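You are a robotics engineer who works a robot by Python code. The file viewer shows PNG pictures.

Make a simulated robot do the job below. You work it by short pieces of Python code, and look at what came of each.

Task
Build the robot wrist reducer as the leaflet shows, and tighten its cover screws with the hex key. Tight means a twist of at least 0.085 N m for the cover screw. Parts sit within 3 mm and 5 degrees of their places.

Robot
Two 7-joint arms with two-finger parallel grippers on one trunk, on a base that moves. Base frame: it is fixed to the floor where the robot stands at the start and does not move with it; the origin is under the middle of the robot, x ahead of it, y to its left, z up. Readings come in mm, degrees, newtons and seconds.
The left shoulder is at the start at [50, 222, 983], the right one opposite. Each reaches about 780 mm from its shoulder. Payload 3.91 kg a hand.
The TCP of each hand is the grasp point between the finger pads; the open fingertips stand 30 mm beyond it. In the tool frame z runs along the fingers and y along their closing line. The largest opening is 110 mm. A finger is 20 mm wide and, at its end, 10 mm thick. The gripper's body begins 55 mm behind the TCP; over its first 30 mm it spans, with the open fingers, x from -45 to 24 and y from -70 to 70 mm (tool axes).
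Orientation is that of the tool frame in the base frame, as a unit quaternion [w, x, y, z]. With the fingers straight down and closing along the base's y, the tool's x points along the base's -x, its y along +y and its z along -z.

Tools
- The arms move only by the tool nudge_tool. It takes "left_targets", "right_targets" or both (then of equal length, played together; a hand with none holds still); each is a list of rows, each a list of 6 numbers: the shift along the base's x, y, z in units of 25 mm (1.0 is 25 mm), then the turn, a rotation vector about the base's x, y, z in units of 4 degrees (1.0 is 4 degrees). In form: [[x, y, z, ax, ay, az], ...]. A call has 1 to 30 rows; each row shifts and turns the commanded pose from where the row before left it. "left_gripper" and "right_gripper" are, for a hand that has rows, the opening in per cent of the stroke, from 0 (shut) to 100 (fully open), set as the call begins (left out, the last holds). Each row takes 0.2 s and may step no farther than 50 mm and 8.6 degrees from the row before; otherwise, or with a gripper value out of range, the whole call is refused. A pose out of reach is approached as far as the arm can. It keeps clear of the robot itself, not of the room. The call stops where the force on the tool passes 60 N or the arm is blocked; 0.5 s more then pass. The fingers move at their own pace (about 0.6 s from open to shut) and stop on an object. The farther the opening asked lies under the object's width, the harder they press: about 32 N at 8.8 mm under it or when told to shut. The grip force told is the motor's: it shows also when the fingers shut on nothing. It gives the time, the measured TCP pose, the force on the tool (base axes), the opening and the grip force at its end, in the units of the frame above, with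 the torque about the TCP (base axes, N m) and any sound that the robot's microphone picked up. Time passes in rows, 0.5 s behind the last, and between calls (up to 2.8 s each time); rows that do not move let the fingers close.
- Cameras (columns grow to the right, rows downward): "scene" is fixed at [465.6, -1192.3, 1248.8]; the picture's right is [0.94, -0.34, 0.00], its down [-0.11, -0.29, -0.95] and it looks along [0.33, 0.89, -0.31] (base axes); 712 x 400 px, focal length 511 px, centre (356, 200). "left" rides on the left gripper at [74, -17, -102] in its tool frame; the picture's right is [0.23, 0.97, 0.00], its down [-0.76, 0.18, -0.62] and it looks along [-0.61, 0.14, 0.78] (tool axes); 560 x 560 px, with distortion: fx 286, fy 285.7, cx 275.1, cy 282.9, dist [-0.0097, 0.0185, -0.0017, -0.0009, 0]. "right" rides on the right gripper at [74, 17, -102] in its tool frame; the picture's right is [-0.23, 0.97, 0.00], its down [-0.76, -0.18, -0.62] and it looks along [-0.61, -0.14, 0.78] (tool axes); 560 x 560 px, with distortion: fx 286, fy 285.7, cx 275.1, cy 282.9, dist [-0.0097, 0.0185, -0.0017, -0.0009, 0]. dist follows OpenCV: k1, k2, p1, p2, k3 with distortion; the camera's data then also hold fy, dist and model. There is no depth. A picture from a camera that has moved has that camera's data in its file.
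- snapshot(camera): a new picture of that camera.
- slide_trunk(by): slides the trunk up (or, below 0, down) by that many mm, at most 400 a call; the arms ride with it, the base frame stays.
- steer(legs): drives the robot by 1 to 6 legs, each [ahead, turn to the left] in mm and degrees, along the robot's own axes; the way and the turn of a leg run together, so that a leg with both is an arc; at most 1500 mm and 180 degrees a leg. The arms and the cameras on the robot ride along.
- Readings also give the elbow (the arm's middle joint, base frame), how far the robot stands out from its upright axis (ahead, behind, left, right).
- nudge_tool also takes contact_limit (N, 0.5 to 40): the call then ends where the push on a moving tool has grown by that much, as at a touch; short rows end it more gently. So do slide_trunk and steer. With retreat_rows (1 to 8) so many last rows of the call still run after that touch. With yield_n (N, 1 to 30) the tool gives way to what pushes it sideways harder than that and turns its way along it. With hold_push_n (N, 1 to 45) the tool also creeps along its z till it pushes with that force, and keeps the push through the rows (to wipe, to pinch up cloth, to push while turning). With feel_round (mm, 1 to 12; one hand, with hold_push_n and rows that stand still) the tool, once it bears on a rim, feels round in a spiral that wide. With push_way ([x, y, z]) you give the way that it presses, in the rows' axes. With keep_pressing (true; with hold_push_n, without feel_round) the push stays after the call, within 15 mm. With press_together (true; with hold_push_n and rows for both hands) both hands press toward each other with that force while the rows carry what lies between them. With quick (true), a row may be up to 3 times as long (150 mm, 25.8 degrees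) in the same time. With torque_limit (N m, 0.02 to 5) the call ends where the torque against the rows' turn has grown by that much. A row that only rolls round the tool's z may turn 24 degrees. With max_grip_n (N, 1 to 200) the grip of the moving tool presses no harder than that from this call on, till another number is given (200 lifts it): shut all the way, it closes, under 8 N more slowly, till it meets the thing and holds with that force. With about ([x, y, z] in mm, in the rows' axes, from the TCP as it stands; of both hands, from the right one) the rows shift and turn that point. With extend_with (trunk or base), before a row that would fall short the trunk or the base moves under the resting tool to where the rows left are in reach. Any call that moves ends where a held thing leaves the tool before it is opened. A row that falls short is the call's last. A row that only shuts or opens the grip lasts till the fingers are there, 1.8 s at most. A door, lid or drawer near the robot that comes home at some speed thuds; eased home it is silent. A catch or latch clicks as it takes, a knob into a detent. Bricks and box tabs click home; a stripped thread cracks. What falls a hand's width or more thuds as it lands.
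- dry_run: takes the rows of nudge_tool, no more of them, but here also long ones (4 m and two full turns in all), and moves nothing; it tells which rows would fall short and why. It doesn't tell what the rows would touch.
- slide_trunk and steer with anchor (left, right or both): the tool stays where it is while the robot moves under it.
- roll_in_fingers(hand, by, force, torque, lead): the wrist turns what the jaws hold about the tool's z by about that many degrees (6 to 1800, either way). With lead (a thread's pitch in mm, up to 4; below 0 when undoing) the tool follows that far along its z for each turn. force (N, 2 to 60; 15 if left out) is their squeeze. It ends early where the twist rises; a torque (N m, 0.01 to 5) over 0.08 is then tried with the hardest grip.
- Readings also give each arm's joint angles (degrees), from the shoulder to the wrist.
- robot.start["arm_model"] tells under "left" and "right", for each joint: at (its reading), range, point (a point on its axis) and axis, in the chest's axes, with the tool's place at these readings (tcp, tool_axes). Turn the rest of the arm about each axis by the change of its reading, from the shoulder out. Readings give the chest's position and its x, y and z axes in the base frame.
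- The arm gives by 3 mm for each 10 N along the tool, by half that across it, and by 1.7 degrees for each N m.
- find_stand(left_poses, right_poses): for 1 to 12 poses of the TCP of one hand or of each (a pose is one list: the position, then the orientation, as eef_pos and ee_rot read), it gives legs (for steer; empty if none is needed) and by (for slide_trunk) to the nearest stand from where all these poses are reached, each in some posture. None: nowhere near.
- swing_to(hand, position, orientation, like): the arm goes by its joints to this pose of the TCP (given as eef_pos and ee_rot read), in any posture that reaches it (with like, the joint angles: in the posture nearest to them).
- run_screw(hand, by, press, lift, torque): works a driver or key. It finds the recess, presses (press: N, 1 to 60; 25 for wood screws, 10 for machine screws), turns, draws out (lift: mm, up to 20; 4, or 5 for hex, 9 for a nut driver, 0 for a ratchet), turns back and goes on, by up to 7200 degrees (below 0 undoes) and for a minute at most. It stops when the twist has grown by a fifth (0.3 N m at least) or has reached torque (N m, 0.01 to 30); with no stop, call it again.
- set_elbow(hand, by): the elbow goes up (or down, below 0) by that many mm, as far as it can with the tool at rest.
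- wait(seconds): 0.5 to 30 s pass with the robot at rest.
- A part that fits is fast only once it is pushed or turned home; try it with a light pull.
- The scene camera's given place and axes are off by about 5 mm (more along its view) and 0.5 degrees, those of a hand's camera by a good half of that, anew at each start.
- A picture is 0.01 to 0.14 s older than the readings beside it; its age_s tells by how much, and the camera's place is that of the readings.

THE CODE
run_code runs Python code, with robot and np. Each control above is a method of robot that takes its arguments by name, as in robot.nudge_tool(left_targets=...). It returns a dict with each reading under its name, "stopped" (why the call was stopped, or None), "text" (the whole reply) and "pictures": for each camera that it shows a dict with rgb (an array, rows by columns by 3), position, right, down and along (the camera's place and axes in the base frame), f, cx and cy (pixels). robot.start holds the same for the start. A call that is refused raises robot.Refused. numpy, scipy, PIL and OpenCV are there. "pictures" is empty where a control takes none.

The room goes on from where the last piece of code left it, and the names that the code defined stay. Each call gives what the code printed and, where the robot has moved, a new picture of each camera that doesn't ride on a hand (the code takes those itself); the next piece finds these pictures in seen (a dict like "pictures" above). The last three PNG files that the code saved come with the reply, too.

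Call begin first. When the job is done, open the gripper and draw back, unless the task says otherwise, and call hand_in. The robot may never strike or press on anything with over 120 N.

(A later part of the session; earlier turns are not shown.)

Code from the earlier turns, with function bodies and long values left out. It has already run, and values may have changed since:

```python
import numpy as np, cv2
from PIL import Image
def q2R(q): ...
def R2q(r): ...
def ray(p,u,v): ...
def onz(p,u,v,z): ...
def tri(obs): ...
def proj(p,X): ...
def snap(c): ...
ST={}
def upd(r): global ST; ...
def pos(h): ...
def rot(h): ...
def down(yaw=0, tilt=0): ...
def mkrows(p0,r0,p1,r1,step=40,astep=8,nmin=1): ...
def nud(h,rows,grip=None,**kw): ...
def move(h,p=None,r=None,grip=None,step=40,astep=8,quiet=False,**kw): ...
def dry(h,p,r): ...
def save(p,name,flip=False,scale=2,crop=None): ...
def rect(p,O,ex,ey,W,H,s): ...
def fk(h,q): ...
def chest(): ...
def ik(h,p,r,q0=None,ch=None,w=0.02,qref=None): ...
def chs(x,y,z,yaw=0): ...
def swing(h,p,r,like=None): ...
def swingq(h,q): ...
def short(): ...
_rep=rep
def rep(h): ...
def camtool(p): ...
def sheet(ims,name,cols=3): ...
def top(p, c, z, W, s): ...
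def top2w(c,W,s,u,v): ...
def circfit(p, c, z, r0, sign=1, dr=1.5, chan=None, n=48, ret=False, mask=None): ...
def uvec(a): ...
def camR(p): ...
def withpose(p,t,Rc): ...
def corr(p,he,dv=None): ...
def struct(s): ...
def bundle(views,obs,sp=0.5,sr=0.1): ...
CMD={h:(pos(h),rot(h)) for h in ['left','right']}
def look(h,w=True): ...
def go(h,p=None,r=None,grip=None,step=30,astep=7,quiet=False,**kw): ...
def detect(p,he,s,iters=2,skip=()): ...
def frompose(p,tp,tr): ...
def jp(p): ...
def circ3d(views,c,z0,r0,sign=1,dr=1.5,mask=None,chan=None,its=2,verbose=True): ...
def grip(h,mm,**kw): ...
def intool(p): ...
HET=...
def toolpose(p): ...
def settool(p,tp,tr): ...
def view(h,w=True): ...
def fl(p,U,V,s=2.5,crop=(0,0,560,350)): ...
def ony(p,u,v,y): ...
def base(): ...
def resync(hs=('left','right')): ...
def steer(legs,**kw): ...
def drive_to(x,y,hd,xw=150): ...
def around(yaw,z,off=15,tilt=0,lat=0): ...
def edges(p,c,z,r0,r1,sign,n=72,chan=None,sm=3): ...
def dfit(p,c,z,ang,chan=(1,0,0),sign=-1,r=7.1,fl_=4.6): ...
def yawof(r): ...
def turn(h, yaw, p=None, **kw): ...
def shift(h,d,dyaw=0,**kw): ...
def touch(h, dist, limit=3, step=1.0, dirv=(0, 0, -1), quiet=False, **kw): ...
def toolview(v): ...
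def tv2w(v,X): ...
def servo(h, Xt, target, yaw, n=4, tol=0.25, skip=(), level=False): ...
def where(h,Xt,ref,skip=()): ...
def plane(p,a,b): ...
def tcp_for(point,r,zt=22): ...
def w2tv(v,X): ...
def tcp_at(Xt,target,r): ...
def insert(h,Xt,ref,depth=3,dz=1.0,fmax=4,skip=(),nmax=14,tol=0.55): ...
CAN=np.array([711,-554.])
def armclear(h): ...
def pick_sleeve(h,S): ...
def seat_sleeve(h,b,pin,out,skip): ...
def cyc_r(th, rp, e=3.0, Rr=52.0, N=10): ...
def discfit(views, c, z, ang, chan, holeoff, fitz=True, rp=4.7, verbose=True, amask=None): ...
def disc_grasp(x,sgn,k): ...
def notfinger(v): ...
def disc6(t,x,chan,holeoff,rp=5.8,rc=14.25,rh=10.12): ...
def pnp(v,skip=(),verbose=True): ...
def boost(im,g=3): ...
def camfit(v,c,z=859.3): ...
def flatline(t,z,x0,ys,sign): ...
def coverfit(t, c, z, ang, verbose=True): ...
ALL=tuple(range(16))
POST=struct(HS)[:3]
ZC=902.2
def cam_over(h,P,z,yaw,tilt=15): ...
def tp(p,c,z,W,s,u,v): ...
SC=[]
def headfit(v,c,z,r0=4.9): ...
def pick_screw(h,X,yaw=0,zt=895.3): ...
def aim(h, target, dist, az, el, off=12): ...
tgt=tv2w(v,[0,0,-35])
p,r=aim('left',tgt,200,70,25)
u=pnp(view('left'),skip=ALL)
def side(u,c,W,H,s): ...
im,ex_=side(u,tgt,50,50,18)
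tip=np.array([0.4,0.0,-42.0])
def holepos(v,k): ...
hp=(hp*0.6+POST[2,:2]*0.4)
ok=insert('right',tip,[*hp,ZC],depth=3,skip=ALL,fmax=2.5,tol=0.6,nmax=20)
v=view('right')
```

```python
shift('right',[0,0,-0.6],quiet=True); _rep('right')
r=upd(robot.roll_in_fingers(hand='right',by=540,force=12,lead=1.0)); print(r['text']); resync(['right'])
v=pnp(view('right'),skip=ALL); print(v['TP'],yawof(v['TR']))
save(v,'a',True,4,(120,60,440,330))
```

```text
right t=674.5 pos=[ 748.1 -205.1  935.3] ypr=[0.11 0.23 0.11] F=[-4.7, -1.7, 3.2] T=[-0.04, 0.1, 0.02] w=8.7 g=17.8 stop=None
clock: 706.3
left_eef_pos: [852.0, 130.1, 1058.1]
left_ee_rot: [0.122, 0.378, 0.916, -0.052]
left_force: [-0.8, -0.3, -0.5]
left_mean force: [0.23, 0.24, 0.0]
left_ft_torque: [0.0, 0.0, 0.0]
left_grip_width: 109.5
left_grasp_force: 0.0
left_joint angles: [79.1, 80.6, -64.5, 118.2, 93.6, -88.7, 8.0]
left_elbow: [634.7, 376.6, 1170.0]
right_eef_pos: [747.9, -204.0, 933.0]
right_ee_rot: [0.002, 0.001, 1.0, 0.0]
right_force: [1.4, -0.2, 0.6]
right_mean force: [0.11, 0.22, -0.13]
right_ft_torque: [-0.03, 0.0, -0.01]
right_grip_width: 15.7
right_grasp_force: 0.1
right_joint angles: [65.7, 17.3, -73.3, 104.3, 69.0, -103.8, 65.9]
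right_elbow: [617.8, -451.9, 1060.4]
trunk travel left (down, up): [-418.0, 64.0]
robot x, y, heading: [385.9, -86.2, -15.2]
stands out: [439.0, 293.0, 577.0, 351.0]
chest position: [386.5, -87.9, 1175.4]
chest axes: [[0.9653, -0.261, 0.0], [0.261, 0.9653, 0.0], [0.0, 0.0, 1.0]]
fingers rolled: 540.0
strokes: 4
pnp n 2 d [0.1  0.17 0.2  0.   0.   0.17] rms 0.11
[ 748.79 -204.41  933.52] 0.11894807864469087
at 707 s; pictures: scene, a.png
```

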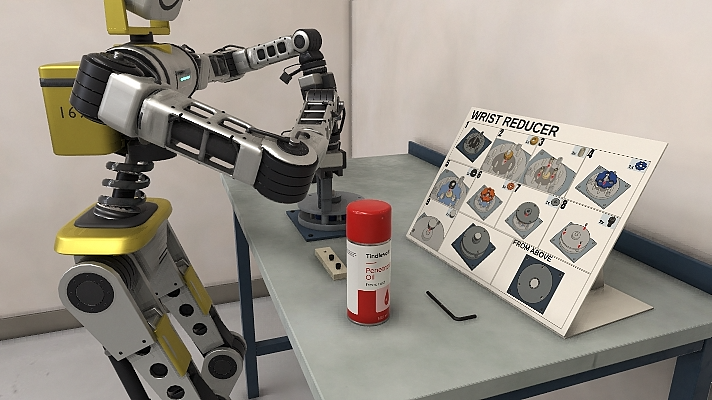

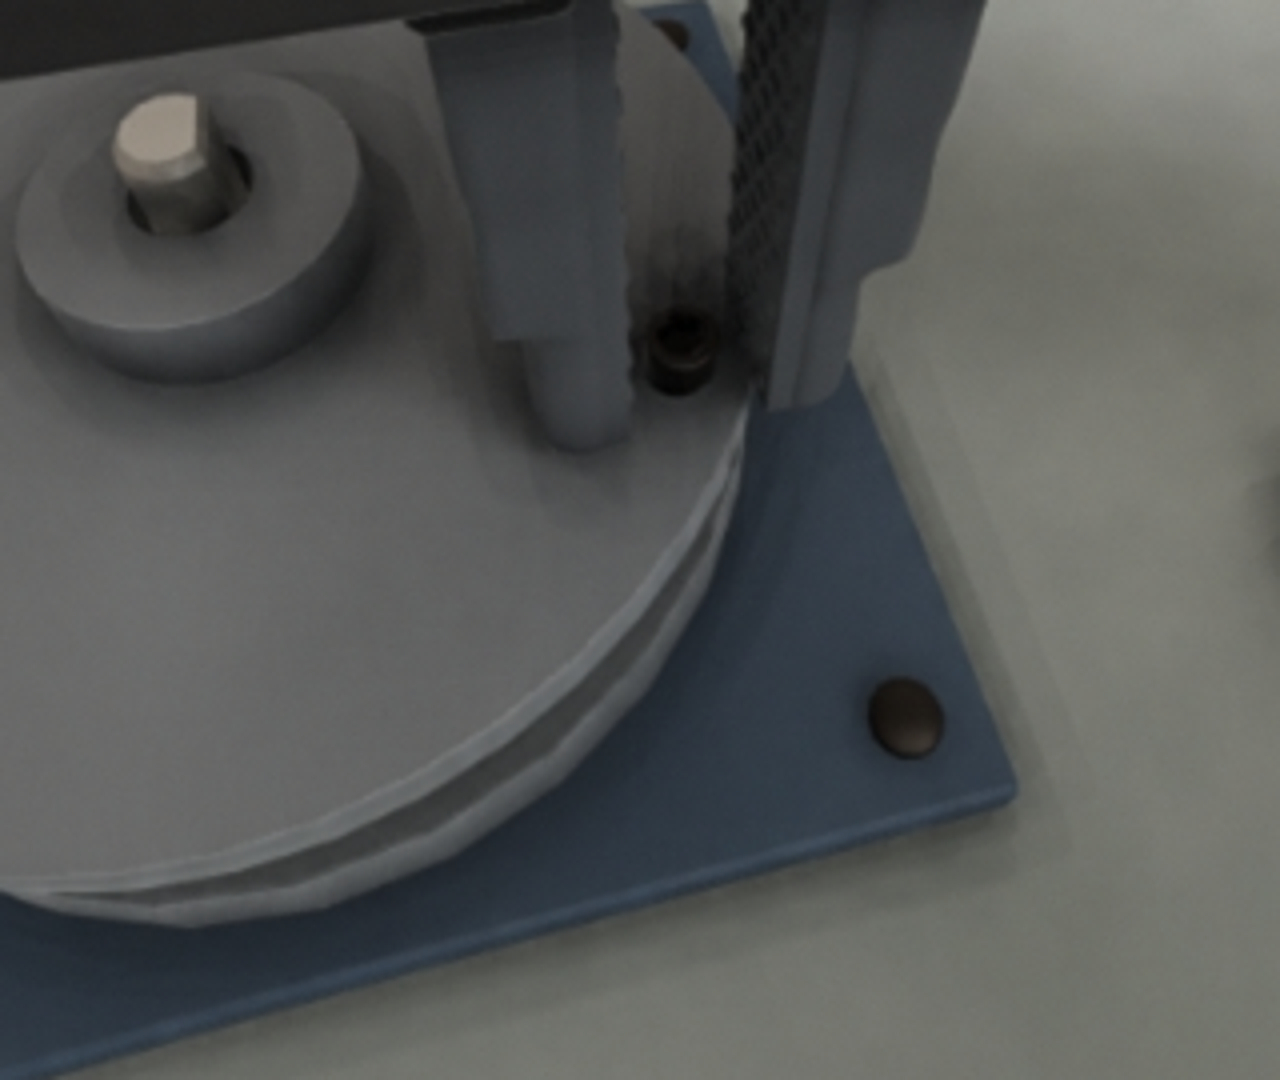

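```python
print(armclear('right'))
r=upd(robot.set_elbow(hand='right',by=80)); print(ST['right_elbow'],armclear('right'),pos('right'))
CMD['right']=(pos('right'),down(0))
def pulltest(h):
    nud(h,[[0]*6]*6,grip=0,max_grip_n=12); z0=view(h)['TP'][2]
    t=touch(h,4,3,0.4,dirv=(0,0,1)); z1=view(h)['TP'][2]; print('held fast' if t else 'LOOSE',z0,z1); return t
pulltest('right')
```

```text
114
[632.5, -466.3, 1143.1] 148 [ 748.  -204.2  932.9]
right t=711.6 pos=[ 747.9 -204.2  933. ] ypr=[-0.11 -0.23 -0.11] F=[-0.2, -0.1, 0.2] T=[-0.03, -0.05, 0.0] w=9.1 g=16.0 stop=stopped in row 5 (right hand): the force on the tool changed by as much as was asked; the commanded pose now lies on the row's line, as far along as the tool got
held fast 933.2344893337138 933.6630480740153
at 712 s; pictures: scene
```

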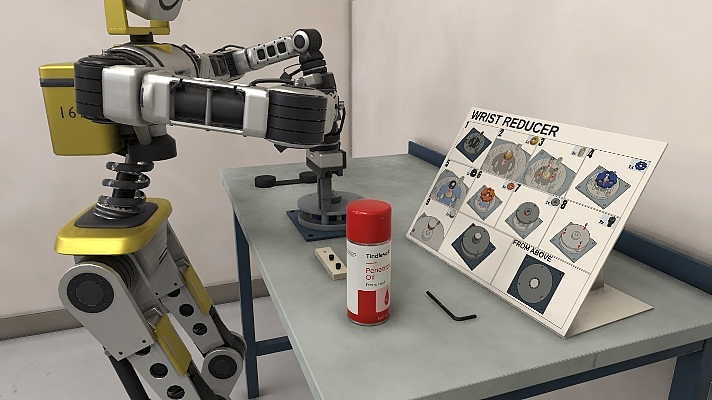

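```python
grip('right',20); shift('right',[0,0,40],step=10)
go('right',[720,-340,970],down(0)); print(armclear('right'),ST['right_elbow'])
pre,v3=pick_screw('right',SC[1]); print(armclear('right'))
```

```text
right t=714.4 pos=[ 747.4 -205.9  973.2] ypr=[-0.11 -0.23 -0.11] F=[0.1, 0.2, 0.4] T=[-0.01, 0.0, 0.01] w=19.5 g=0.0 stop=None
right t=715.9 pos=[ 719.1 -339.4  967.8] ypr=[ 0.   -0.34  0.  ] F=[0.3, 0.6, 0.0] T=[-0.02, 0.0, -0.01] w=19.5 g=0.0 stop=None
167 [536.8, -566.2, 1161.5]
right t=716.8 pos=[ 714.3 -367.5  935. ] ypr=[ 0.   -0.23 -0.11] F=[0.4, -0.2, 0.1] T=[-0.02, 0.03, -0.03] w=22.0 g=0.1 stop=None
  [ 711.42 -365.98] 4.75 [ -1.84   0.11 -12.62]
  [ 712.02 -366.18] 4.8 [-0.62  0.8  -0.28]
  [ 711.61 -366.89] 4.68 [ 0.31 -0.54  0.54]
  [ 712.65 -367.05] 4.71 [ 0.87 -0.66 -1.47]
  [ 711.44 -366.91] 4.77 [-0.56  0.83  0.85]
  [ 712.24 -367.51] 4.67 [ 1.14 -0.73 -1.69]
  [ 712.55 -366.67] 4.74 [-0.8  -0.14  1.57]
right t=728.0 pos=[ 712.5 -367.9  895.3] ypr=[ 0.   -0.23 -0.11] F=[0.4, 0.0, 0.3] T=[0.04, 0.03, 0.02] w=8.6 g=14.8 stop=None
pre [ -0.77  -0.15 -22.62] z 895.6961594927227
right t=732.1 pos=[ 712.  -366.7  910.7] ypr=[ 0.   -0.23 -0.11] F=[-0.6, 0.2, -0.5] T=[-0.03, 0.01, 0.01] w=8.6 g=15.0 stop=None
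right t=733.2 pos=[ 711.4 -368.4  935.6] ypr=[ 0.   -0.23  0.  ] F=[0.2, 0.4, -0.2] T=[-0.01, -0.03, -0.01] w=8.6 g=15.2 stop=None
148
at 734 s; pictures: scene, a.png
```

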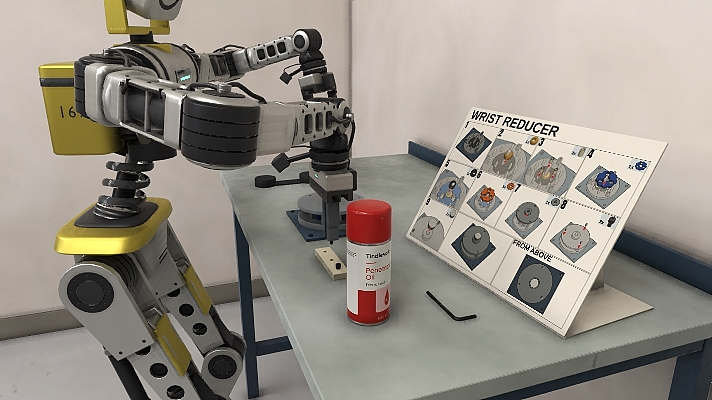

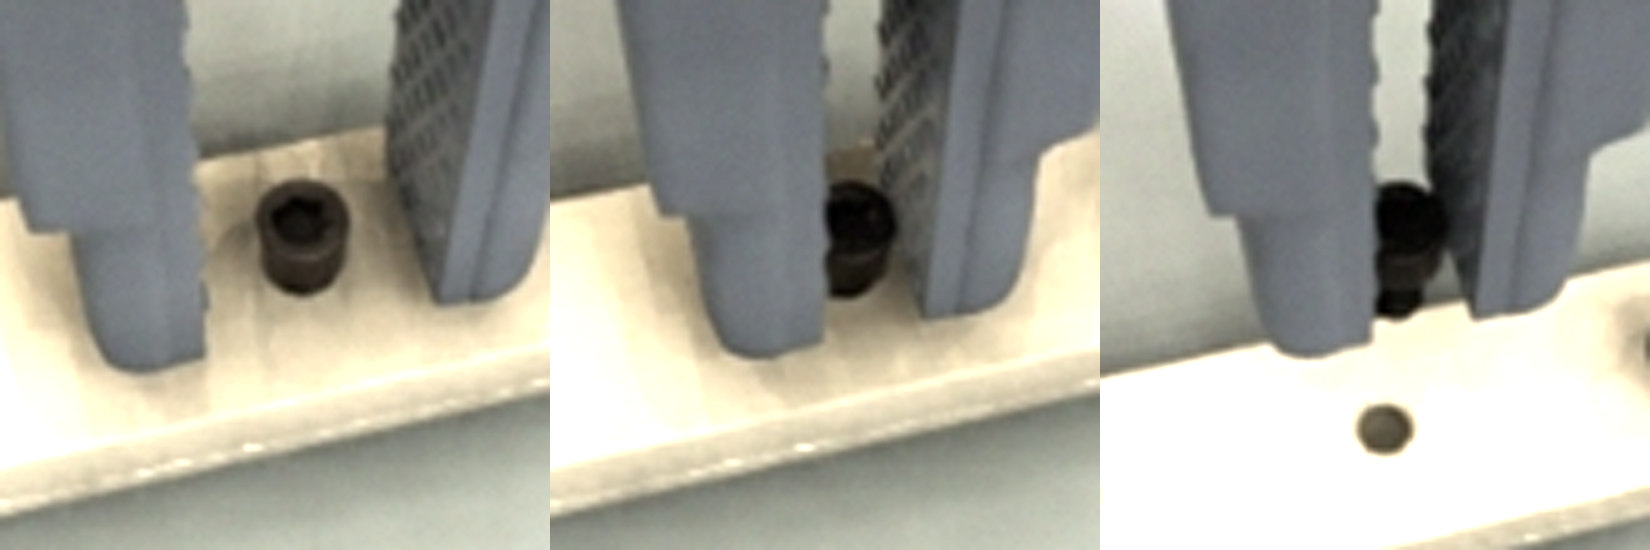

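```python
def place_screw(h,k,tip,yaw=0):
    go(h,[*pos(h)[:2],990],quiet=True); go(h,[POST[k,0],POST[k,1],990],down(yaw)); go(h,[POST[k,0],POST[k,1],972],step=8,quiet=True)
    v=pnp(view(h),skip=ALL); hp=holepos(v,k); print('hole off',hp-POST[k,:2]); hp=hp*0.6+POST[k,:2]*0.4
    v=servo(h,tip,[*hp,ZC+4],yaw,n=2,tol=0.5,skip=ALL)
    ok=insert(h,tip,[*hp,ZC],depth=3,skip=ALL,fmax=2.5,tol=0.6,nmax=20); print(ok)
    if not ok: return False
    v,e=where(h,tip,[*POST[k,:2],894.2],ALL); shift(h,[-e[0]*.7,-e[1]*.7,0],quiet=True)
    t=touch(h,8,3,0.5); v,e=where(h,tip,[*POST[k,:2],894.2],ALL)
    return t and abs(e[2])<1.5
ok=place_screw('right',0,np.array([0.3,0,-42.8])); print(ok,ST['right_elbow'],ST['right_joint angles'])
v=view('right'); save(v,'a',True,4,(120,60,440,330))
```

```text
right t=737.2 pos=[ 845.7 -145.8  990.4] ypr=[ 0.   -0.34 -0.11] F=[1.2, 0.1, 0.8] T=[0.02, -0.01, -0.01] w=8.6 g=14.6 stop=None
pnp n 2 d [-0.87  0.95 -0.49  0.02  0.04  0.09] rms 0.16
hole off [0.06 0.05]
  err [  0.18   0.22 -23.7 ] -0.11 tilt [ 0.23 -0.1 ]
  err [-0.69  0.45  0.2 ] -0.05 tilt [ 0.21 -0.13]
  err [0.04 0.07 0.02] -0.05 tilt [ 0.25 -0.13]
  at [-0.05 -0.08  3.98] yaw 0.05 cmd [ 847.82 -145.48  948.5 ] F [0.2, 0.2, 0.0] T [-0.01, 0.02, -0.01] ch [ 387.2  -87.9 1173.1]
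  at [ 0.18 -0.29  2.41] yaw 0.09 cmd [ 847.86 -145.43  947.5 ] F [-0.8, 0.0, -0.2] T [0.01, 0.02, -0.01] ch [ 387.2  -87.9 1173.1]
  at [ 0.16 -0.2   1.21] yaw 0.05 cmd [ 847.73 -145.23  946.5 ] F [-0.7, 0.2, -0.7] T [0.02, 0.04, 0.0] ch [ 387.2  -87.9 1173.1]
  at [ 0.22 -0.26  0.14] yaw 0.04 cmd [ 847.62 -145.09  945.5 ] F [0.0, -1.0, 0.5] T [0.0, 0.05, 0.03] ch [ 387.2  -87.9 1173.1]
  at [-0.69  0.32 -0.93] yaw 0.05 cmd [ 847.46 -144.91  944.5 ] F [-0.9, -0.3, -0.7] T [0.0, -0.03, -0.04] ch [ 387.2  -87.9 1173.1]
  at [ 0.32 -0.52 -0.02] yaw 0.06 cmd [ 847.94 -145.13  944.5 ] F [0.7, -0.1, 0.0] T [-0.01, -0.01, 0.01] ch [ 387.2  -87.9 1173.1]
  at [ 0.4  -0.32 -0.17] yaw 0.05 cmd [ 847.72 -144.77  944.5 ] F [0.0, -0.3, -1.1] T [-0.01, -0.01, -0.02] ch [ 387.2  -87.9 1173.1]
  at [-0.33  1.17 -0.93] yaw 0.04 cmd [ 847.43 -144.55  943.5 ] F [0.2, 0.1, -0.4] T [-0.05, 0.02, 0.03] ch [ 387.2  -87.9 1173.1]
  at [-0.55  0.15 -1.14] yaw 0.03 cmd [ 847.67 -145.36  943.5 ] F [-1.3, 0.0, 0.3] T [0.02, 0.0, 0.01] ch [ 387.2  -88.  1173.1]
  at [ 0.51 -0.29 -2.14] yaw 0.03 cmd [ 848.05 -145.47  942.5 ] F [-0.3, -0.2, 0.5] T [-0.01, 0.0, -0.01] ch [ 387.3  -87.9 1173.1]
  at [-0.2   0.05 -3.48] yaw 0.01 cmd [ 847.69 -145.27  941.5 ] F [0.2, 0.5, 0.1] T [0.0, 0.01, 0.02] ch [ 387.2  -87.9 1173.1]
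True
  at [-0.17  0.07  4.54] yaw 0.02 cmd [ 847.69 -145.27  941.5 ] F [0.2, 0.5, 0.1] T [0.0, 0.01, 0.02] ch [ 387.2  -87.9 1173.1]
right t=750.1 pos=[ 847.2 -146.   935.5] ypr=[ 0.   -0.23 -0.23] F=[-0.7, -3.2, 0.3] T=[-0.1, 0.04, 0.0] w=8.8 g=15.7 stop=stopped in row 12 (right hand): the force on the tool changed by as much as was asked; the commanded pose now lies on the row's line, as far along as the tool got
  at [-0.17  0.03 -1.18] yaw 0.05 cmd [ 847.81 -145.32  935.5 ] F [-0.7, -3.2, 0.3] T [-0.1, 0.04, 0.0] ch [ 387.1  -88.2 1173.1]
True [669.3, -369.9, 1140.6] [84.2, -0.5, -91.0, 70.0, 84.5, -87.3, 55.6]
at 751 s; pictures: scene, a.png
```

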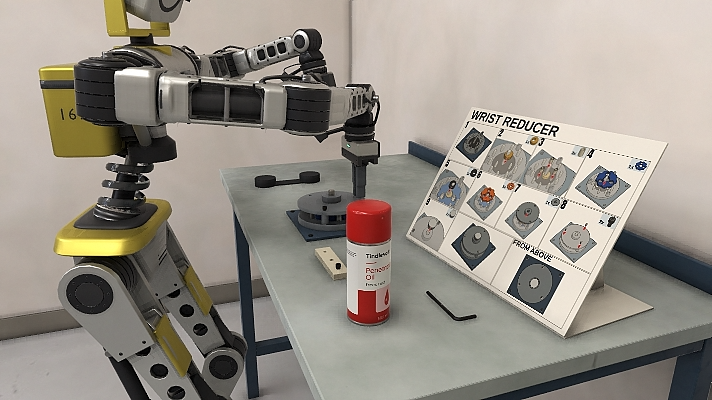

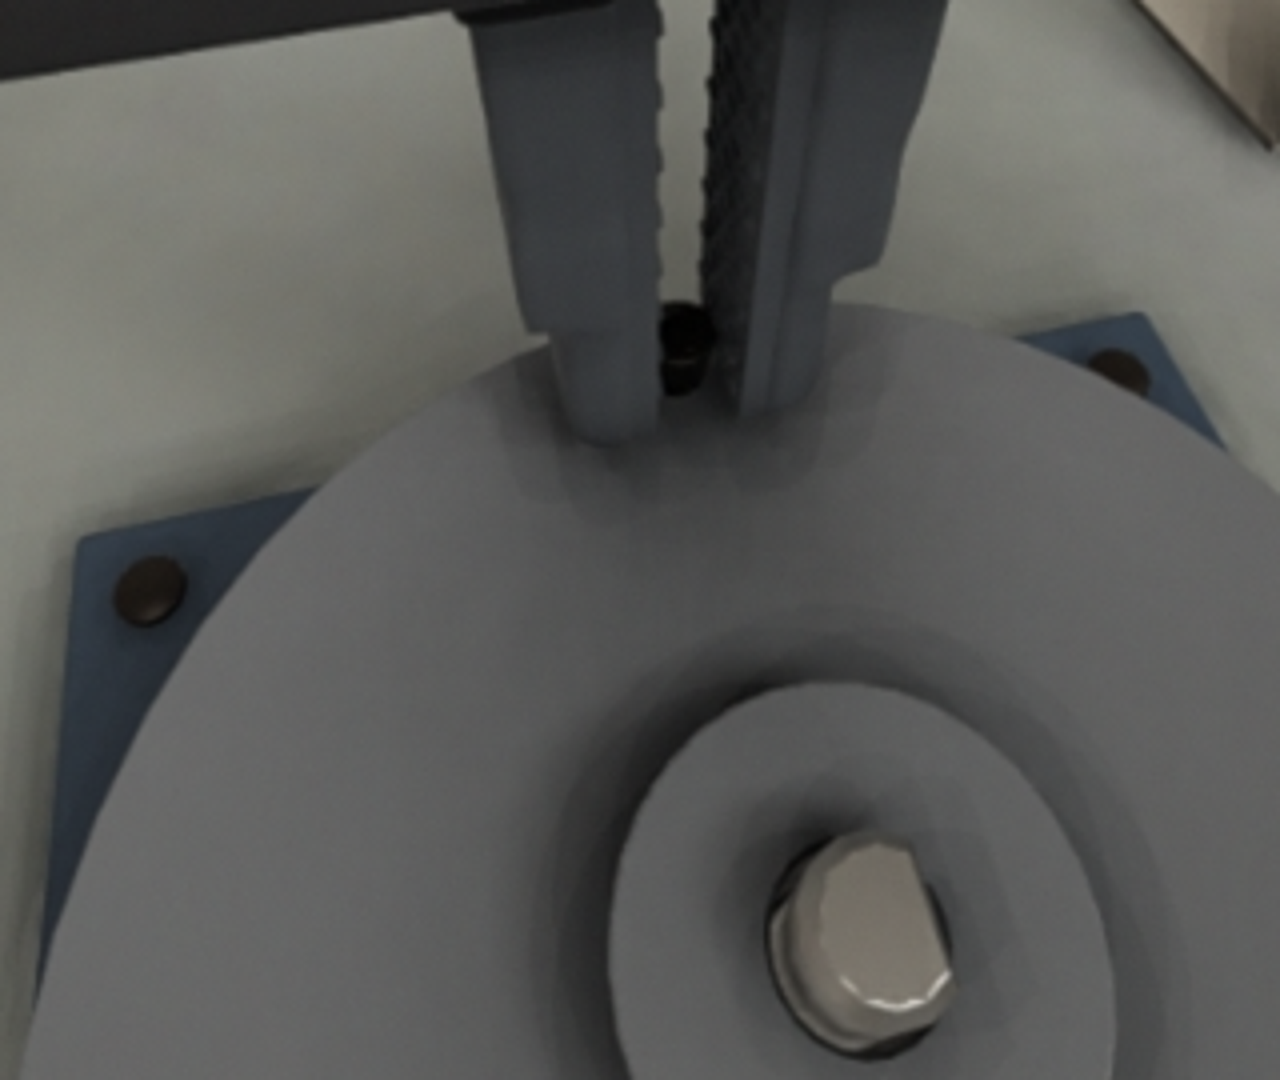

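```python
def start_screw(h,yaw=0):
    shift(h,[0,-0.2,-0.3],quiet=True); _rep(h)
    r=upd(robot.roll_in_fingers(hand=h,by=540,force=12,lead=1.0)); print(r['stopped'],r['text'].split('chest axes')[1][60:],ST[h+'_elbow'],armclear(h))
    dz=1150-ST[h+'_elbow'][2]
    if dz>15: upd(robot.set_elbow(hand=h,by=float(dz)))
    print(ST[h+'_elbow'],yawof(rot(h))); CMD[h]=(pos(h),down(yawof(rot(h))))
    return pulltest(h)
ok=start_screw('right')
grip('right',20); v=view('right'); save(v,'a',True,4,(120,60,440,330))
```

```text
right t=750.8 pos=[ 847.2 -146.   935.5] ypr=[ 0.   -0.23 -0.23] F=[-0.3, -2.5, 0.5] T=[-0.09, 0.02, -0.01] w=8.8 g=15.6 stop=None
None .0]]
fingers rolled: 540.0
strokes: 5 [650.0, -343.0, 1053.0] 191
[668.8, -370.8, 1148.0] -0.4582492054475896
right t=789.5 pos=[ 849.1 -145.7  933.9] ypr=[-0.57 -0.12 -0.11] F=[-0.1, 0.4, 0.2] T=[-0.02, 0.03, -0.02] w=8.6 g=20.9 stop=stopped in row 5 (right hand): the force on the tool changed by as much as was asked; the commanded pose now lies on the row's line, as far along as the tool got
held fast 934.3814198160688 934.3844149461421
at 792 s; pictures: scene, a.png
```

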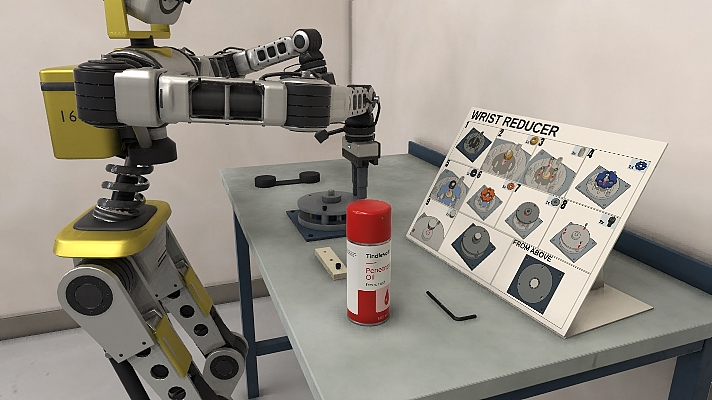

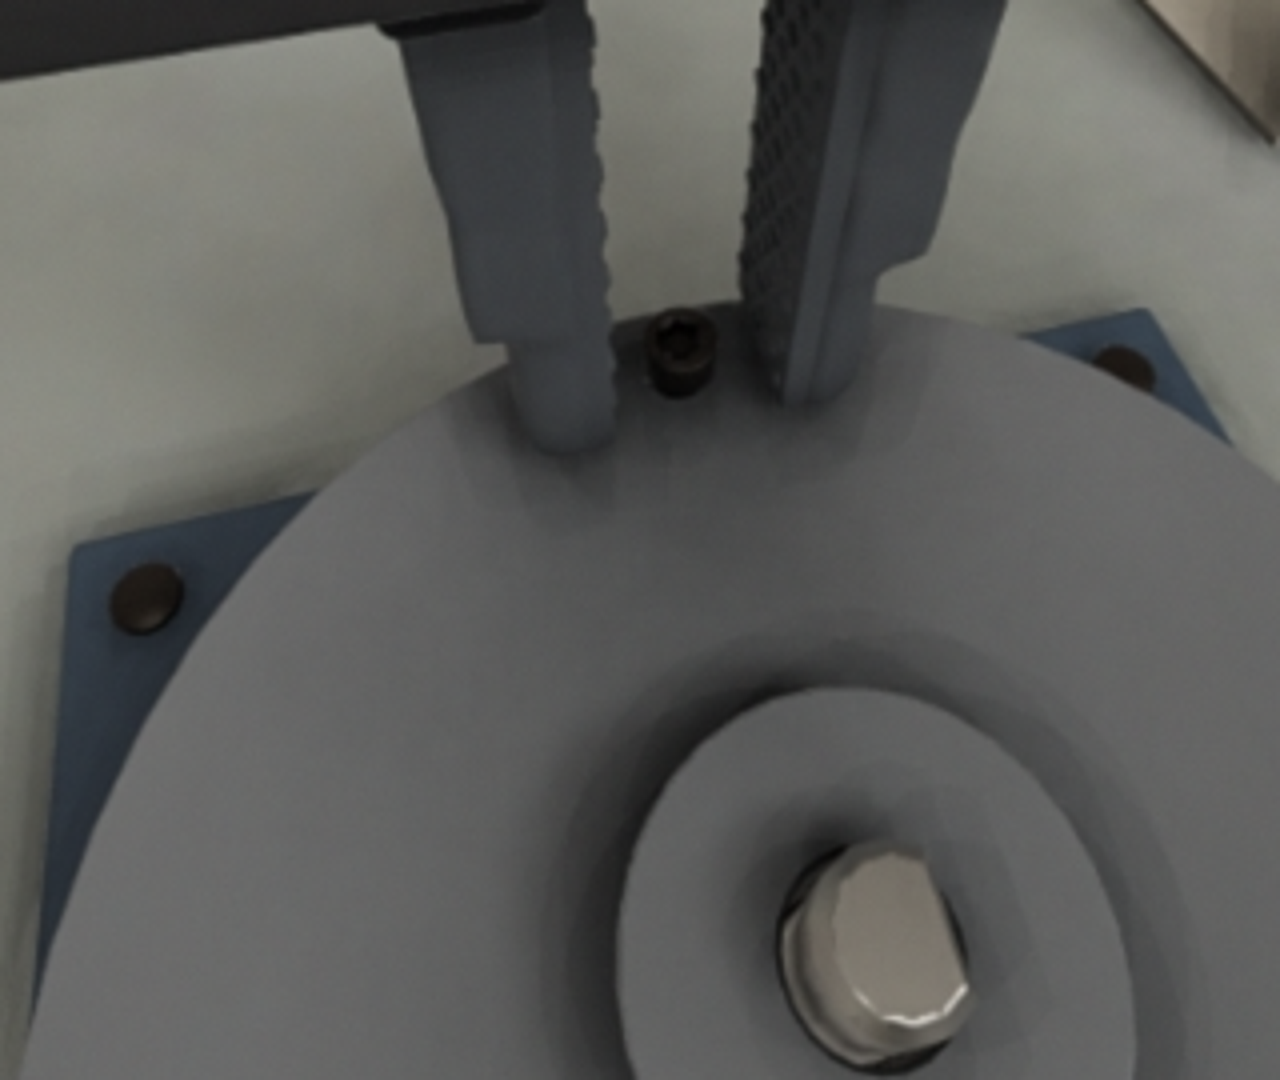

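```python
shift('right',[0,0,55],step=10); go('left',[860,200,1060],down(-20,-15))
go('right',[720,-380,985],down(0)); print(armclear('right'),ST['right_elbow'])
pre,v3=pick_screw('right',SC[2]); print(armclear('right'))
```

```text
right t=793.2 pos=[ 848.3 -146.7  990.2] ypr=[-0.57 -0.12 -0.11] F=[0.4, -0.3, 0.5] T=[-0.03, 0.03, 0.01] w=19.5 g=0.0 stop=None
left t=794.3 pos=[ 863.1  201.5 1058.9] ypr=[-19.81 -15.26  -0.49] F=[0.1, -0.3, -0.7] T=[-0.01, 0.03, 0.01] w=109.5 g=0.0 stop=None
right t=796.6 pos=[ 719.7 -380.5  984.5] ypr=[ 0.12 -0.57 -0.12] F=[0.1, 0.3, 0.6] T=[0.02, 0.0, 0.03] w=19.5 g=0.0 stop=None
174 [508.1, -580.9, 1167.9]
right t=797.9 pos=[ 713.2 -409.7  934. ] ypr=[ 0.12 -0.46 -0.12] F=[0.1, -0.2, 0.2] T=[0.0, -0.01, -0.03] w=21.5 g=0.1 stop=None
  [ 711.32 -407.04] 4.75 [ -1.83   1.84 -12.41]
  [ 712.55 -406.65] 4.78 [ 1.37 -1.43 -1.18]
  [ 712.72 -407.11] 4.75 [-0.08 -0.94  0.72]
  [ 712.48 -406.6 ] 4.75 [0.21 0.   0.83]
  [ 712.66 -406.96] 4.68 [ 0.64 -0.15 -0.74]
  [ 711.98 -406.75] 4.77 [-0.59  0.28 -0.62]
  [ 711.98 -406.75] 4.78 [-0.59  0.27 -0.57]
right t=808.5 pos=[ 710.9 -405.9  894.7] ypr=[ 0.12 -0.46 -0.12] F=[0.1, 0.5, -0.1] T=[-0.02, 0.0, 0.03] w=8.8 g=17.9 stop=None
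pre [ -0.56   0.27 -24.76] z 894.8953363996752
right t=812.5 pos=[ 712.  -406.9  910.1] ypr=[ 0.23 -0.57 -0.12] F=[0.9, 0.1, 0.1] T=[0.02, -0.04, -0.01] w=8.8 g=17.0 stop=None
right t=813.6 pos=[ 711.6 -406.2  934.5] ypr=[ 0.12 -0.46 -0.12] F=[0.4, -0.3, -0.2] T=[0.02, -0.04, 0.04] w=8.8 g=17.7 stop=None
138
at 814 s; pictures: scene, a.png
```

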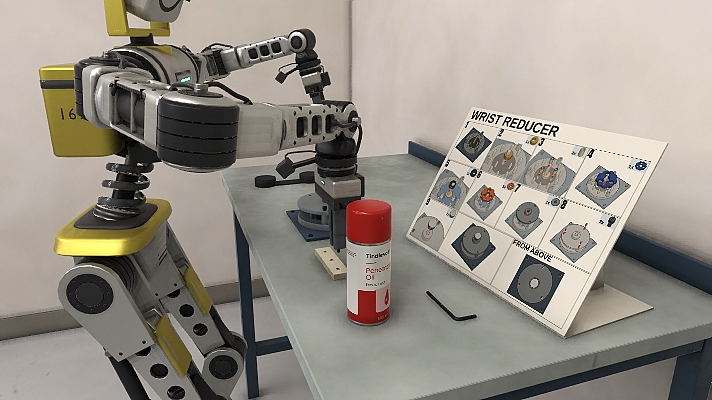

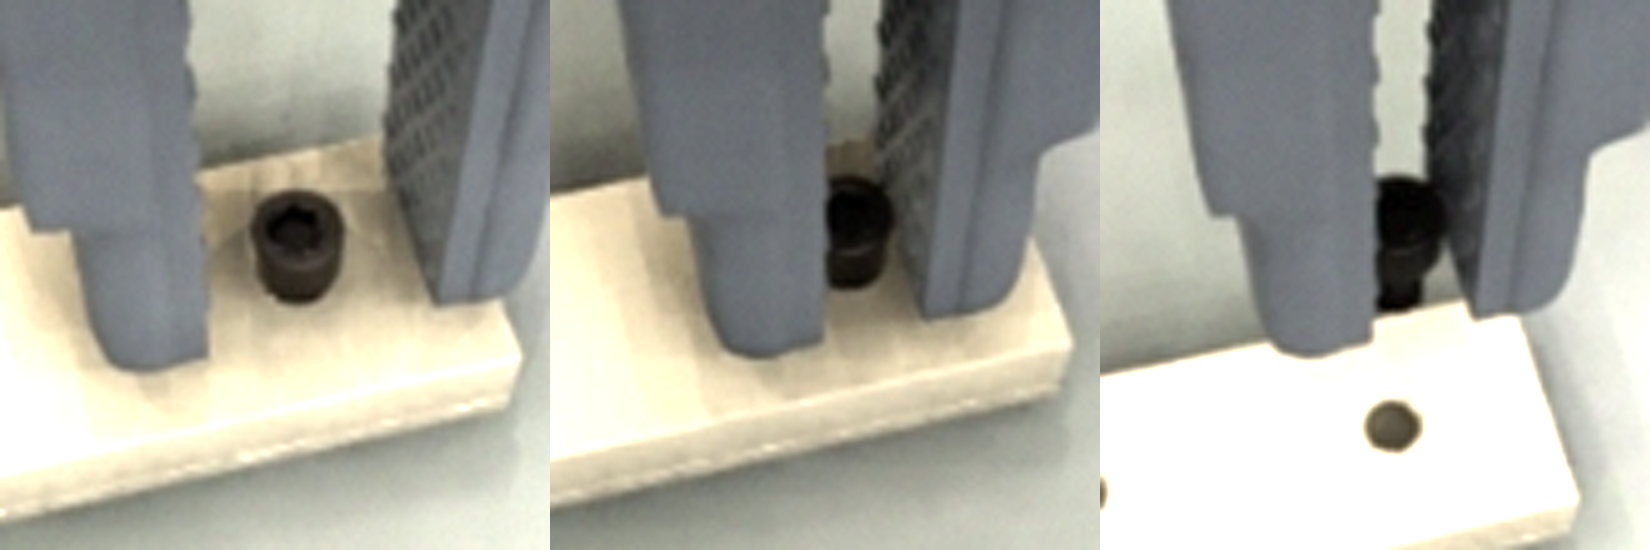

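```python
ok=place_screw('right',1,np.array([0.4,0,-42.0])); print(ok,ST['right_elbow'],ST['right_joint angles'])
if ok:
    ok=start_screw('right')
    grip('right',20); shift('right',[0,0,55],step=10)
    go('right',[790,-147,1000],down(0),grip=100,max_grip_n=200)
v=pnp(view('right'),skip=ALL); save(v,'a',True,3,(80,20,480,330))
```

```text
right t=817.7 pos=[748.3 -90.8 990.1] ypr=[ 0.12 -0.46 -0.23] F=[0.6, -0.6, 0.5] T=[-0.01, 0.01, 0.03] w=8.8 g=17.5 stop=None
pnp n 3 d [ 0.08  0.2   0.45 -0.02  0.    0.13] rms 0.18
hole off [0.26 0.67]
  err [ -0.98   0.99 -24.95] -0.27 tilt [ 0.39 -0.1 ]
  err [-1.07 -0.72  0.93] -0.25 tilt [ 0.4  -0.04]
  err [ 0.28 -0.13 -0.22] 0.19 tilt [ 0.39 -0.03]
  at [-0.27  0.13  4.23] yaw -0.21 cmd [745.55 -88.31 947.98] F [0.2, -0.3, 0.5] T [0.01, 0.02, -0.03] ch [ 386.5  -87.  1170.2]
  at [-0.63 -0.69  3.02] yaw -0.2 cmd [745.74 -88.4  946.98] F [0.0, -0.3, -0.7] T [0.04, 0.0, 0.0] ch [ 386.5  -87.1 1170.2]
  at [ 0.4  -0.39  1.99] yaw -0.2 cmd [746.18 -87.92 945.98] F [-0.5, -0.4, -0.3] T [0.01, 0.01, 0.04] ch [ 386.5  -87.  1170.2]
  at [-0.25  0.67  1.25] yaw -0.26 cmd [745.91 -87.65 944.98] F [-0.1, -0.3, 0.1] T [-0.03, 0.0, -0.02] ch [ 386.5  -87.  1170.2]
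  at [-0.67 -0.18  1.24] yaw -0.21 cmd [746.08 -88.12 944.98] F [-0.5, 0.9, 0.3] T [-0.04, 0.01, -0.03] ch [ 386.5  -87.  1170.2]
  at [ 0.26 -0.5   1.24] yaw -0.19 cmd [746.56 -87.99 944.98] F [0.2, -0.1, -0.4] T [-0.01, -0.03, 0.02] ch [ 386.5  -87.  1170.2]
  at [-0.42 -0.36  0.3 ] yaw -0.25 cmd [746.38 -87.64 943.98] F [0.0, 0.5, -0.3] T [-0.02, 0.01, -0.03] ch [ 386.5  -87.  1170.2]
  at [ 0.59  0.01 -1.3 ] yaw -0.19 cmd [746.67 -87.39 942.98] F [0.6, -0.9, -0.4] T [0.0, 0.04, -0.01] ch [ 386.5  -87.1 1170.2]
  at [ 0.64  0.05 -1.34] yaw -0.2 cmd [746.26 -87.39 941.98] F [0.1, 0.1, 0.9] T [0.02, 0.0, -0.01] ch [ 386.5  -87.  1170.2]
  at [-0.3   0.14 -3.4 ] yaw -0.25 cmd [745.81 -87.43 940.98] F [0.3, -0.5, -0.4] T [-0.01, 0.0, -0.04] ch [ 386.5  -87.  1170.2]
True
  at [-0.15  0.54  4.59] yaw -0.25 cmd [745.81 -87.43 940.98] F [0.3, -0.5, -0.4] T [-0.01, 0.0, -0.04] ch [ 386.5  -87.  1170.2]
right t=830.0 pos=[745.9 -88.9 935.9] ypr=[-0.46 -0.46 -0.11] F=[0.4, -0.5, 0.2] T=[0.01, 0.01, -0.02] w=8.8 g=18.0 stop=stopped in row 11 (right hand): the force on the tool changed by as much as was asked; the commanded pose now lies on the row's line, as far along as the tool got
  at [-0.13 -0.    0.32] yaw -0.23 cmd [745.91 -87.8  935.9 ] F [0.4, -0.5, 0.2] T [0.01, 0.01, -0.02] ch [ 386.5  -87.  1170.2]
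True [668.2, -367.2, 1150.4] [85.9, -1.5, -94.3, 92.1, 85.2, -86.0, 79.2]
right t=830.3 pos=[745.9 -88.9 935.9] ypr=[-0.46 -0.46 -0.11] F=[-0.4, -0.2, -1.4] T=[-0.03, -0.03, -0.03] w=8.8 g=17.6 stop=None
None .0]]
fingers rolled: 540.0
strokes: 4 [646.3, -346.7, 1048.8] 186
[669.1, -367.9, 1139.1] -1.0299543757518503
right t=867.9 pos=[749.  -87.7 934.2] ypr=[-1.03 -0.69 -0.22] F=[-0.6, -0.4, -0.3] T=[0.02, 0.03, 0.03] w=8.7 g=20.3 stop=stopped in row 4 (right hand): the force on the tool changed by as much as was asked; the commanded pose now lies on the row's line, as far along as the tool got
held fast 933.9997922864497 933.9877083680053
right t=870.9 pos=[747.9 -87.7 989.5] ypr=[-0.8  -0.69 -0.34] F=[0.3, 1.1, 0.1] T=[-0.02, 0.01, 0.01] w=19.6 g=0.1 stop=None
right t=872.0 pos=[ 793.  -146.   999.8] ypr=[ 0.12 -0.8  -0.12] F=[0.3, -0.3, 0.1] T=[0.0, -0.03, -0.01] w=110.1 g=0.0 stop=None
pnp n 2 d [-0.37 -0.39  0.15 -0.05  0.04  0.02] rms 0.06
at 872 s; pictures: scene, a.png
```

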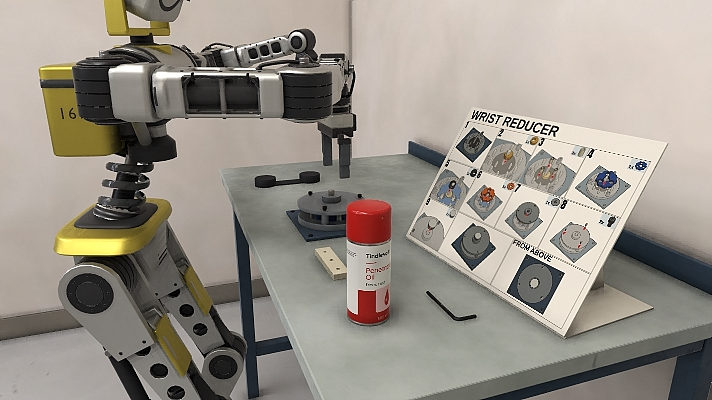

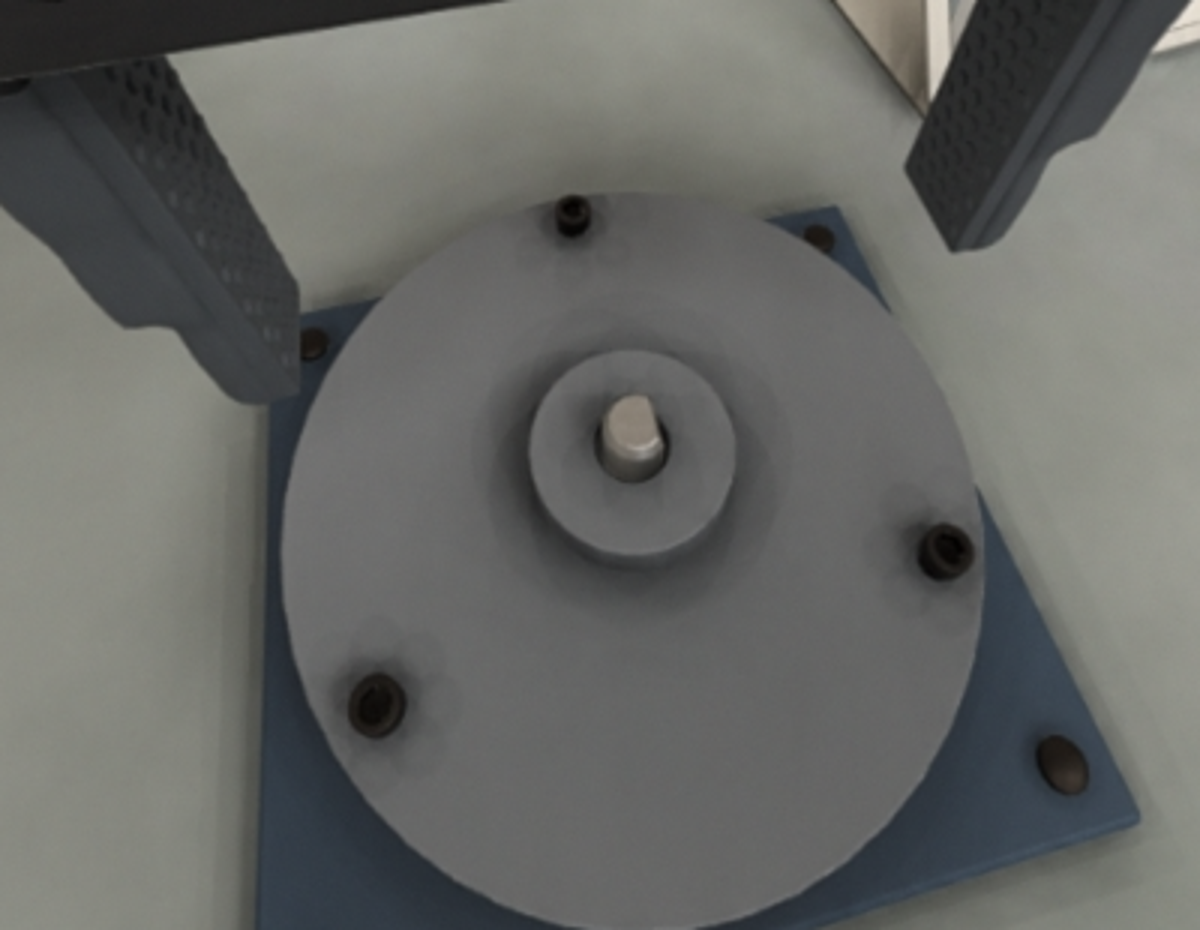

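```python
resync(); go('right',[800,-250,1080],down(0)); 
go('right',[830,-480,1100],down(-40)); print(armclear('right'),ST['right_elbow'],ST['right_joint angles'])
Y1=view('right')
go('right',[840,-560,1075],down(-90)); print(armclear('right'),ST['right_elbow'],ST['right_joint angles'])
Y2=view('right')
grip('right',14); Y3=view('right')
t=toolview(Y3); save(Y3,'b',False,2)
KY0=np.array([835,-570.])
sheet([top(p,KY0,853,130,6) for p in (Y1,Y2)],'a',2)
for p in (Y1,Y2):
    az=np.degrees(np.arctan2(*(CAN-p['position'][:2])[::-1]))
    print([circfit(p,CAN,z,31,1,dr=4,chan=(1,-1,0),mask=lambda a:np.abs((a-az+180)%360-180)<80) for z in (1018,1022)])
```

```text
right t=873.9 pos=[ 797.4 -251.  1080. ] ypr=[0.11 0.23 0.11] F=[0.0, 0.6, 0.0] T=[0.01, 0.02, -0.01] w=110.1 g=0.0 stop=None
right t=875.9 pos=[ 827.2 -481.  1102.7] ypr=[-39.88   0.04   0.11] F=[-0.5, 0.0, 0.5] T=[0.04, -0.01, 0.02] w=110.1 g=0.0 stop=None
217 [557.8, -552.4, 1213.8] [98.0, 40.7, -80.2, 73.6, 91.7, -106.1, 58.4]
right t=878.3 pos=[ 837.1 -561.2 1076.3] ypr=[-89.84   0.24  -0.4 ] F=[0.5, 0.6, 0.1] T=[-0.01, -0.01, -0.02] w=110.1 g=0.0 stop=None
204 [557.0, -553.1, 1201.9] [96.6, 41.4, -82.3, 58.7, 88.0, -103.2, 92.2]
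[(array([ 710.34, -558.9 ]), np.float64(31.657111435248197), 0.07223962710844489), (array([ 711.92, -555.84]), np.float64(31.00875059961827), 0.08029170082496151)]
[(array([ 706.34, -556.46]), np.float64(31.89802859084586), 0.053130204282343385), (array([ 710.13, -554.75]), np.float64(31.102041066809278), 0.05236931713693593)]
at 881 s; pictures: scene, b.png, a.png
```

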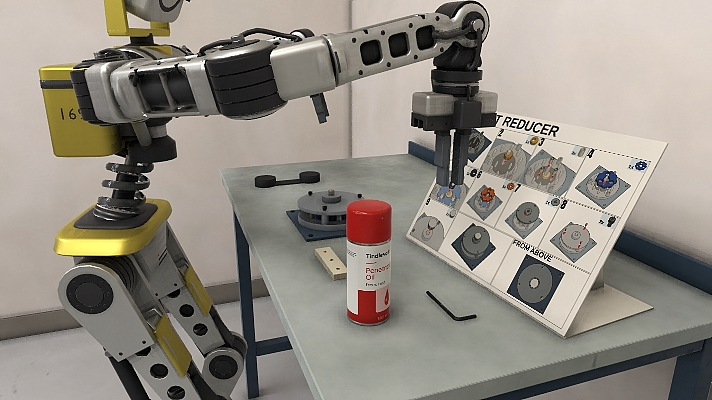

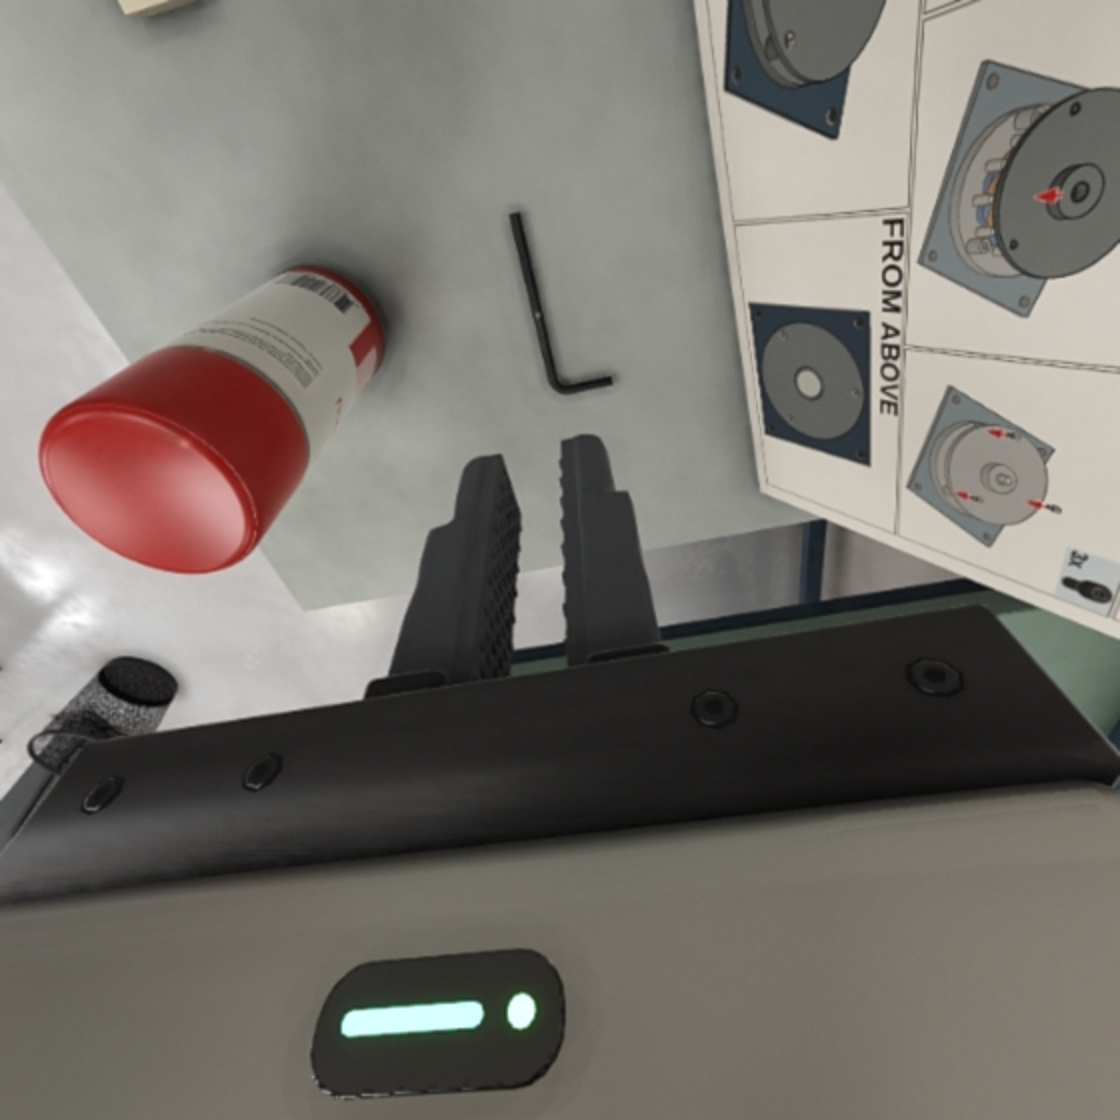

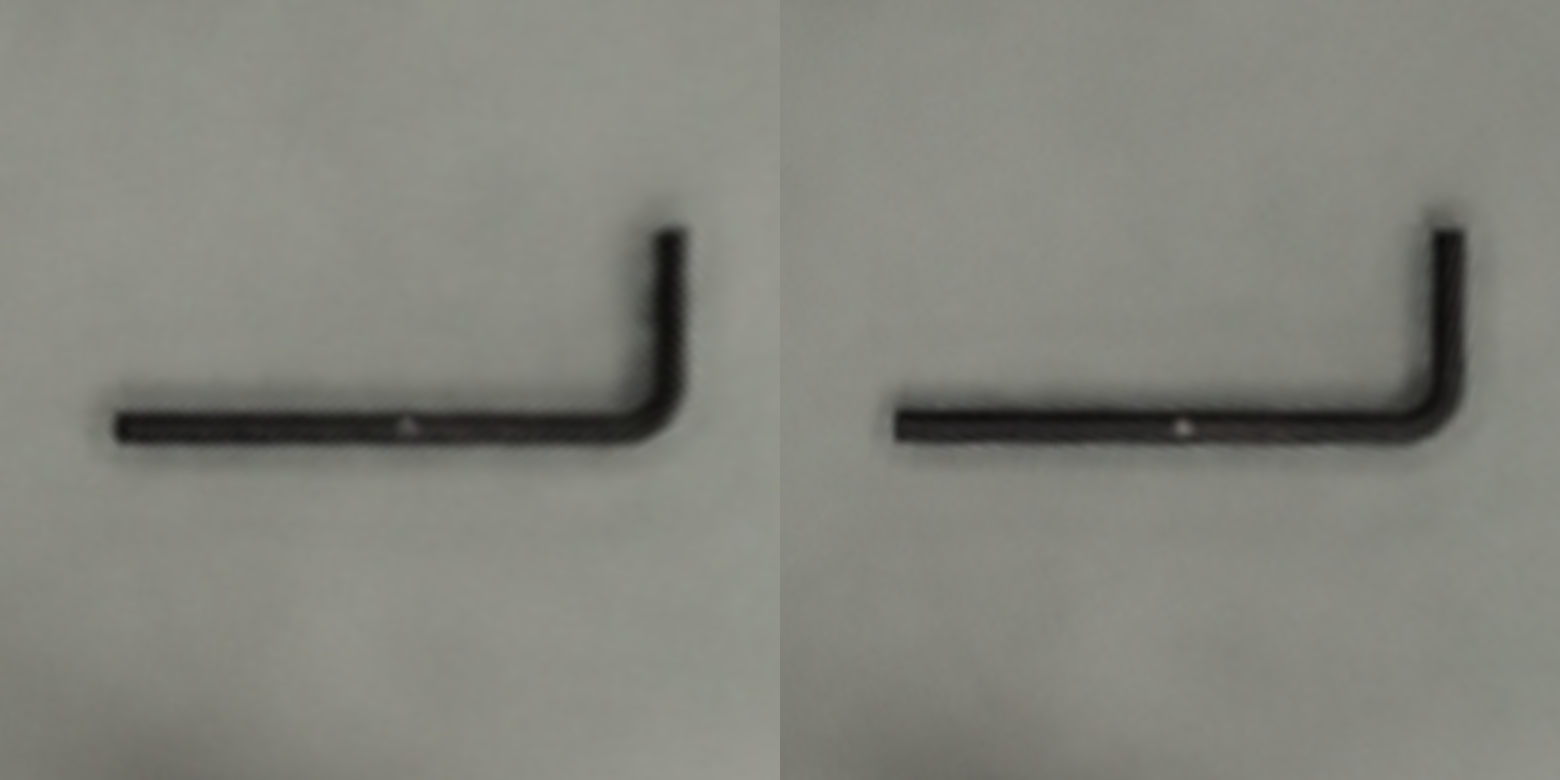

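```python
print(onz(t,497,302,55),onz(t,42,371,55))
KG=np.array([828.8,-555.]); rk=down(-90)
go('right',[KG[0]+6,KG[1],990],rk,step=15,contact_limit=5); print(armclear('right'),ST['right_elbow'])
go('right',[KG[0]+3,KG[1],930],rk,step=10,contact_limit=5); print(armclear('right'),ST['right_elbow'])
dz=1170-ST['right_elbow'][2]
if dz>10: upd(robot.set_elbow(hand='right',by=float(dz))); print(armclear('right'),ST['right_elbow'])
v=view('right'); save(v,'a',True,2.5,(0,0,560,350))
```

```text
[-21.46  57.29  55.  ] [-22.39 -56.88  55.  ]
right t=884.5 pos=[ 833.  -555.4  990.7] ypr=[-89.84   0.08  -0.24] F=[-0.5, 0.0, -0.4] T=[-0.01, -0.01, 0.01] w=13.5 g=0.0 stop=None
151 [544.0, -559.6, 1167.4]
right t=887.3 pos=[ 829.8 -554.8  930.1] ypr=[-89.84   0.08  -0.24] F=[-0.1, 0.2, 0.4] T=[0.0, -0.01, -0.02] w=13.5 g=0.0 stop=None
105 [541.6, -560.3, 1138.9]
113 [545.4, -559.6, 1170.5]
at 889 s; pictures: scene, a.png
```

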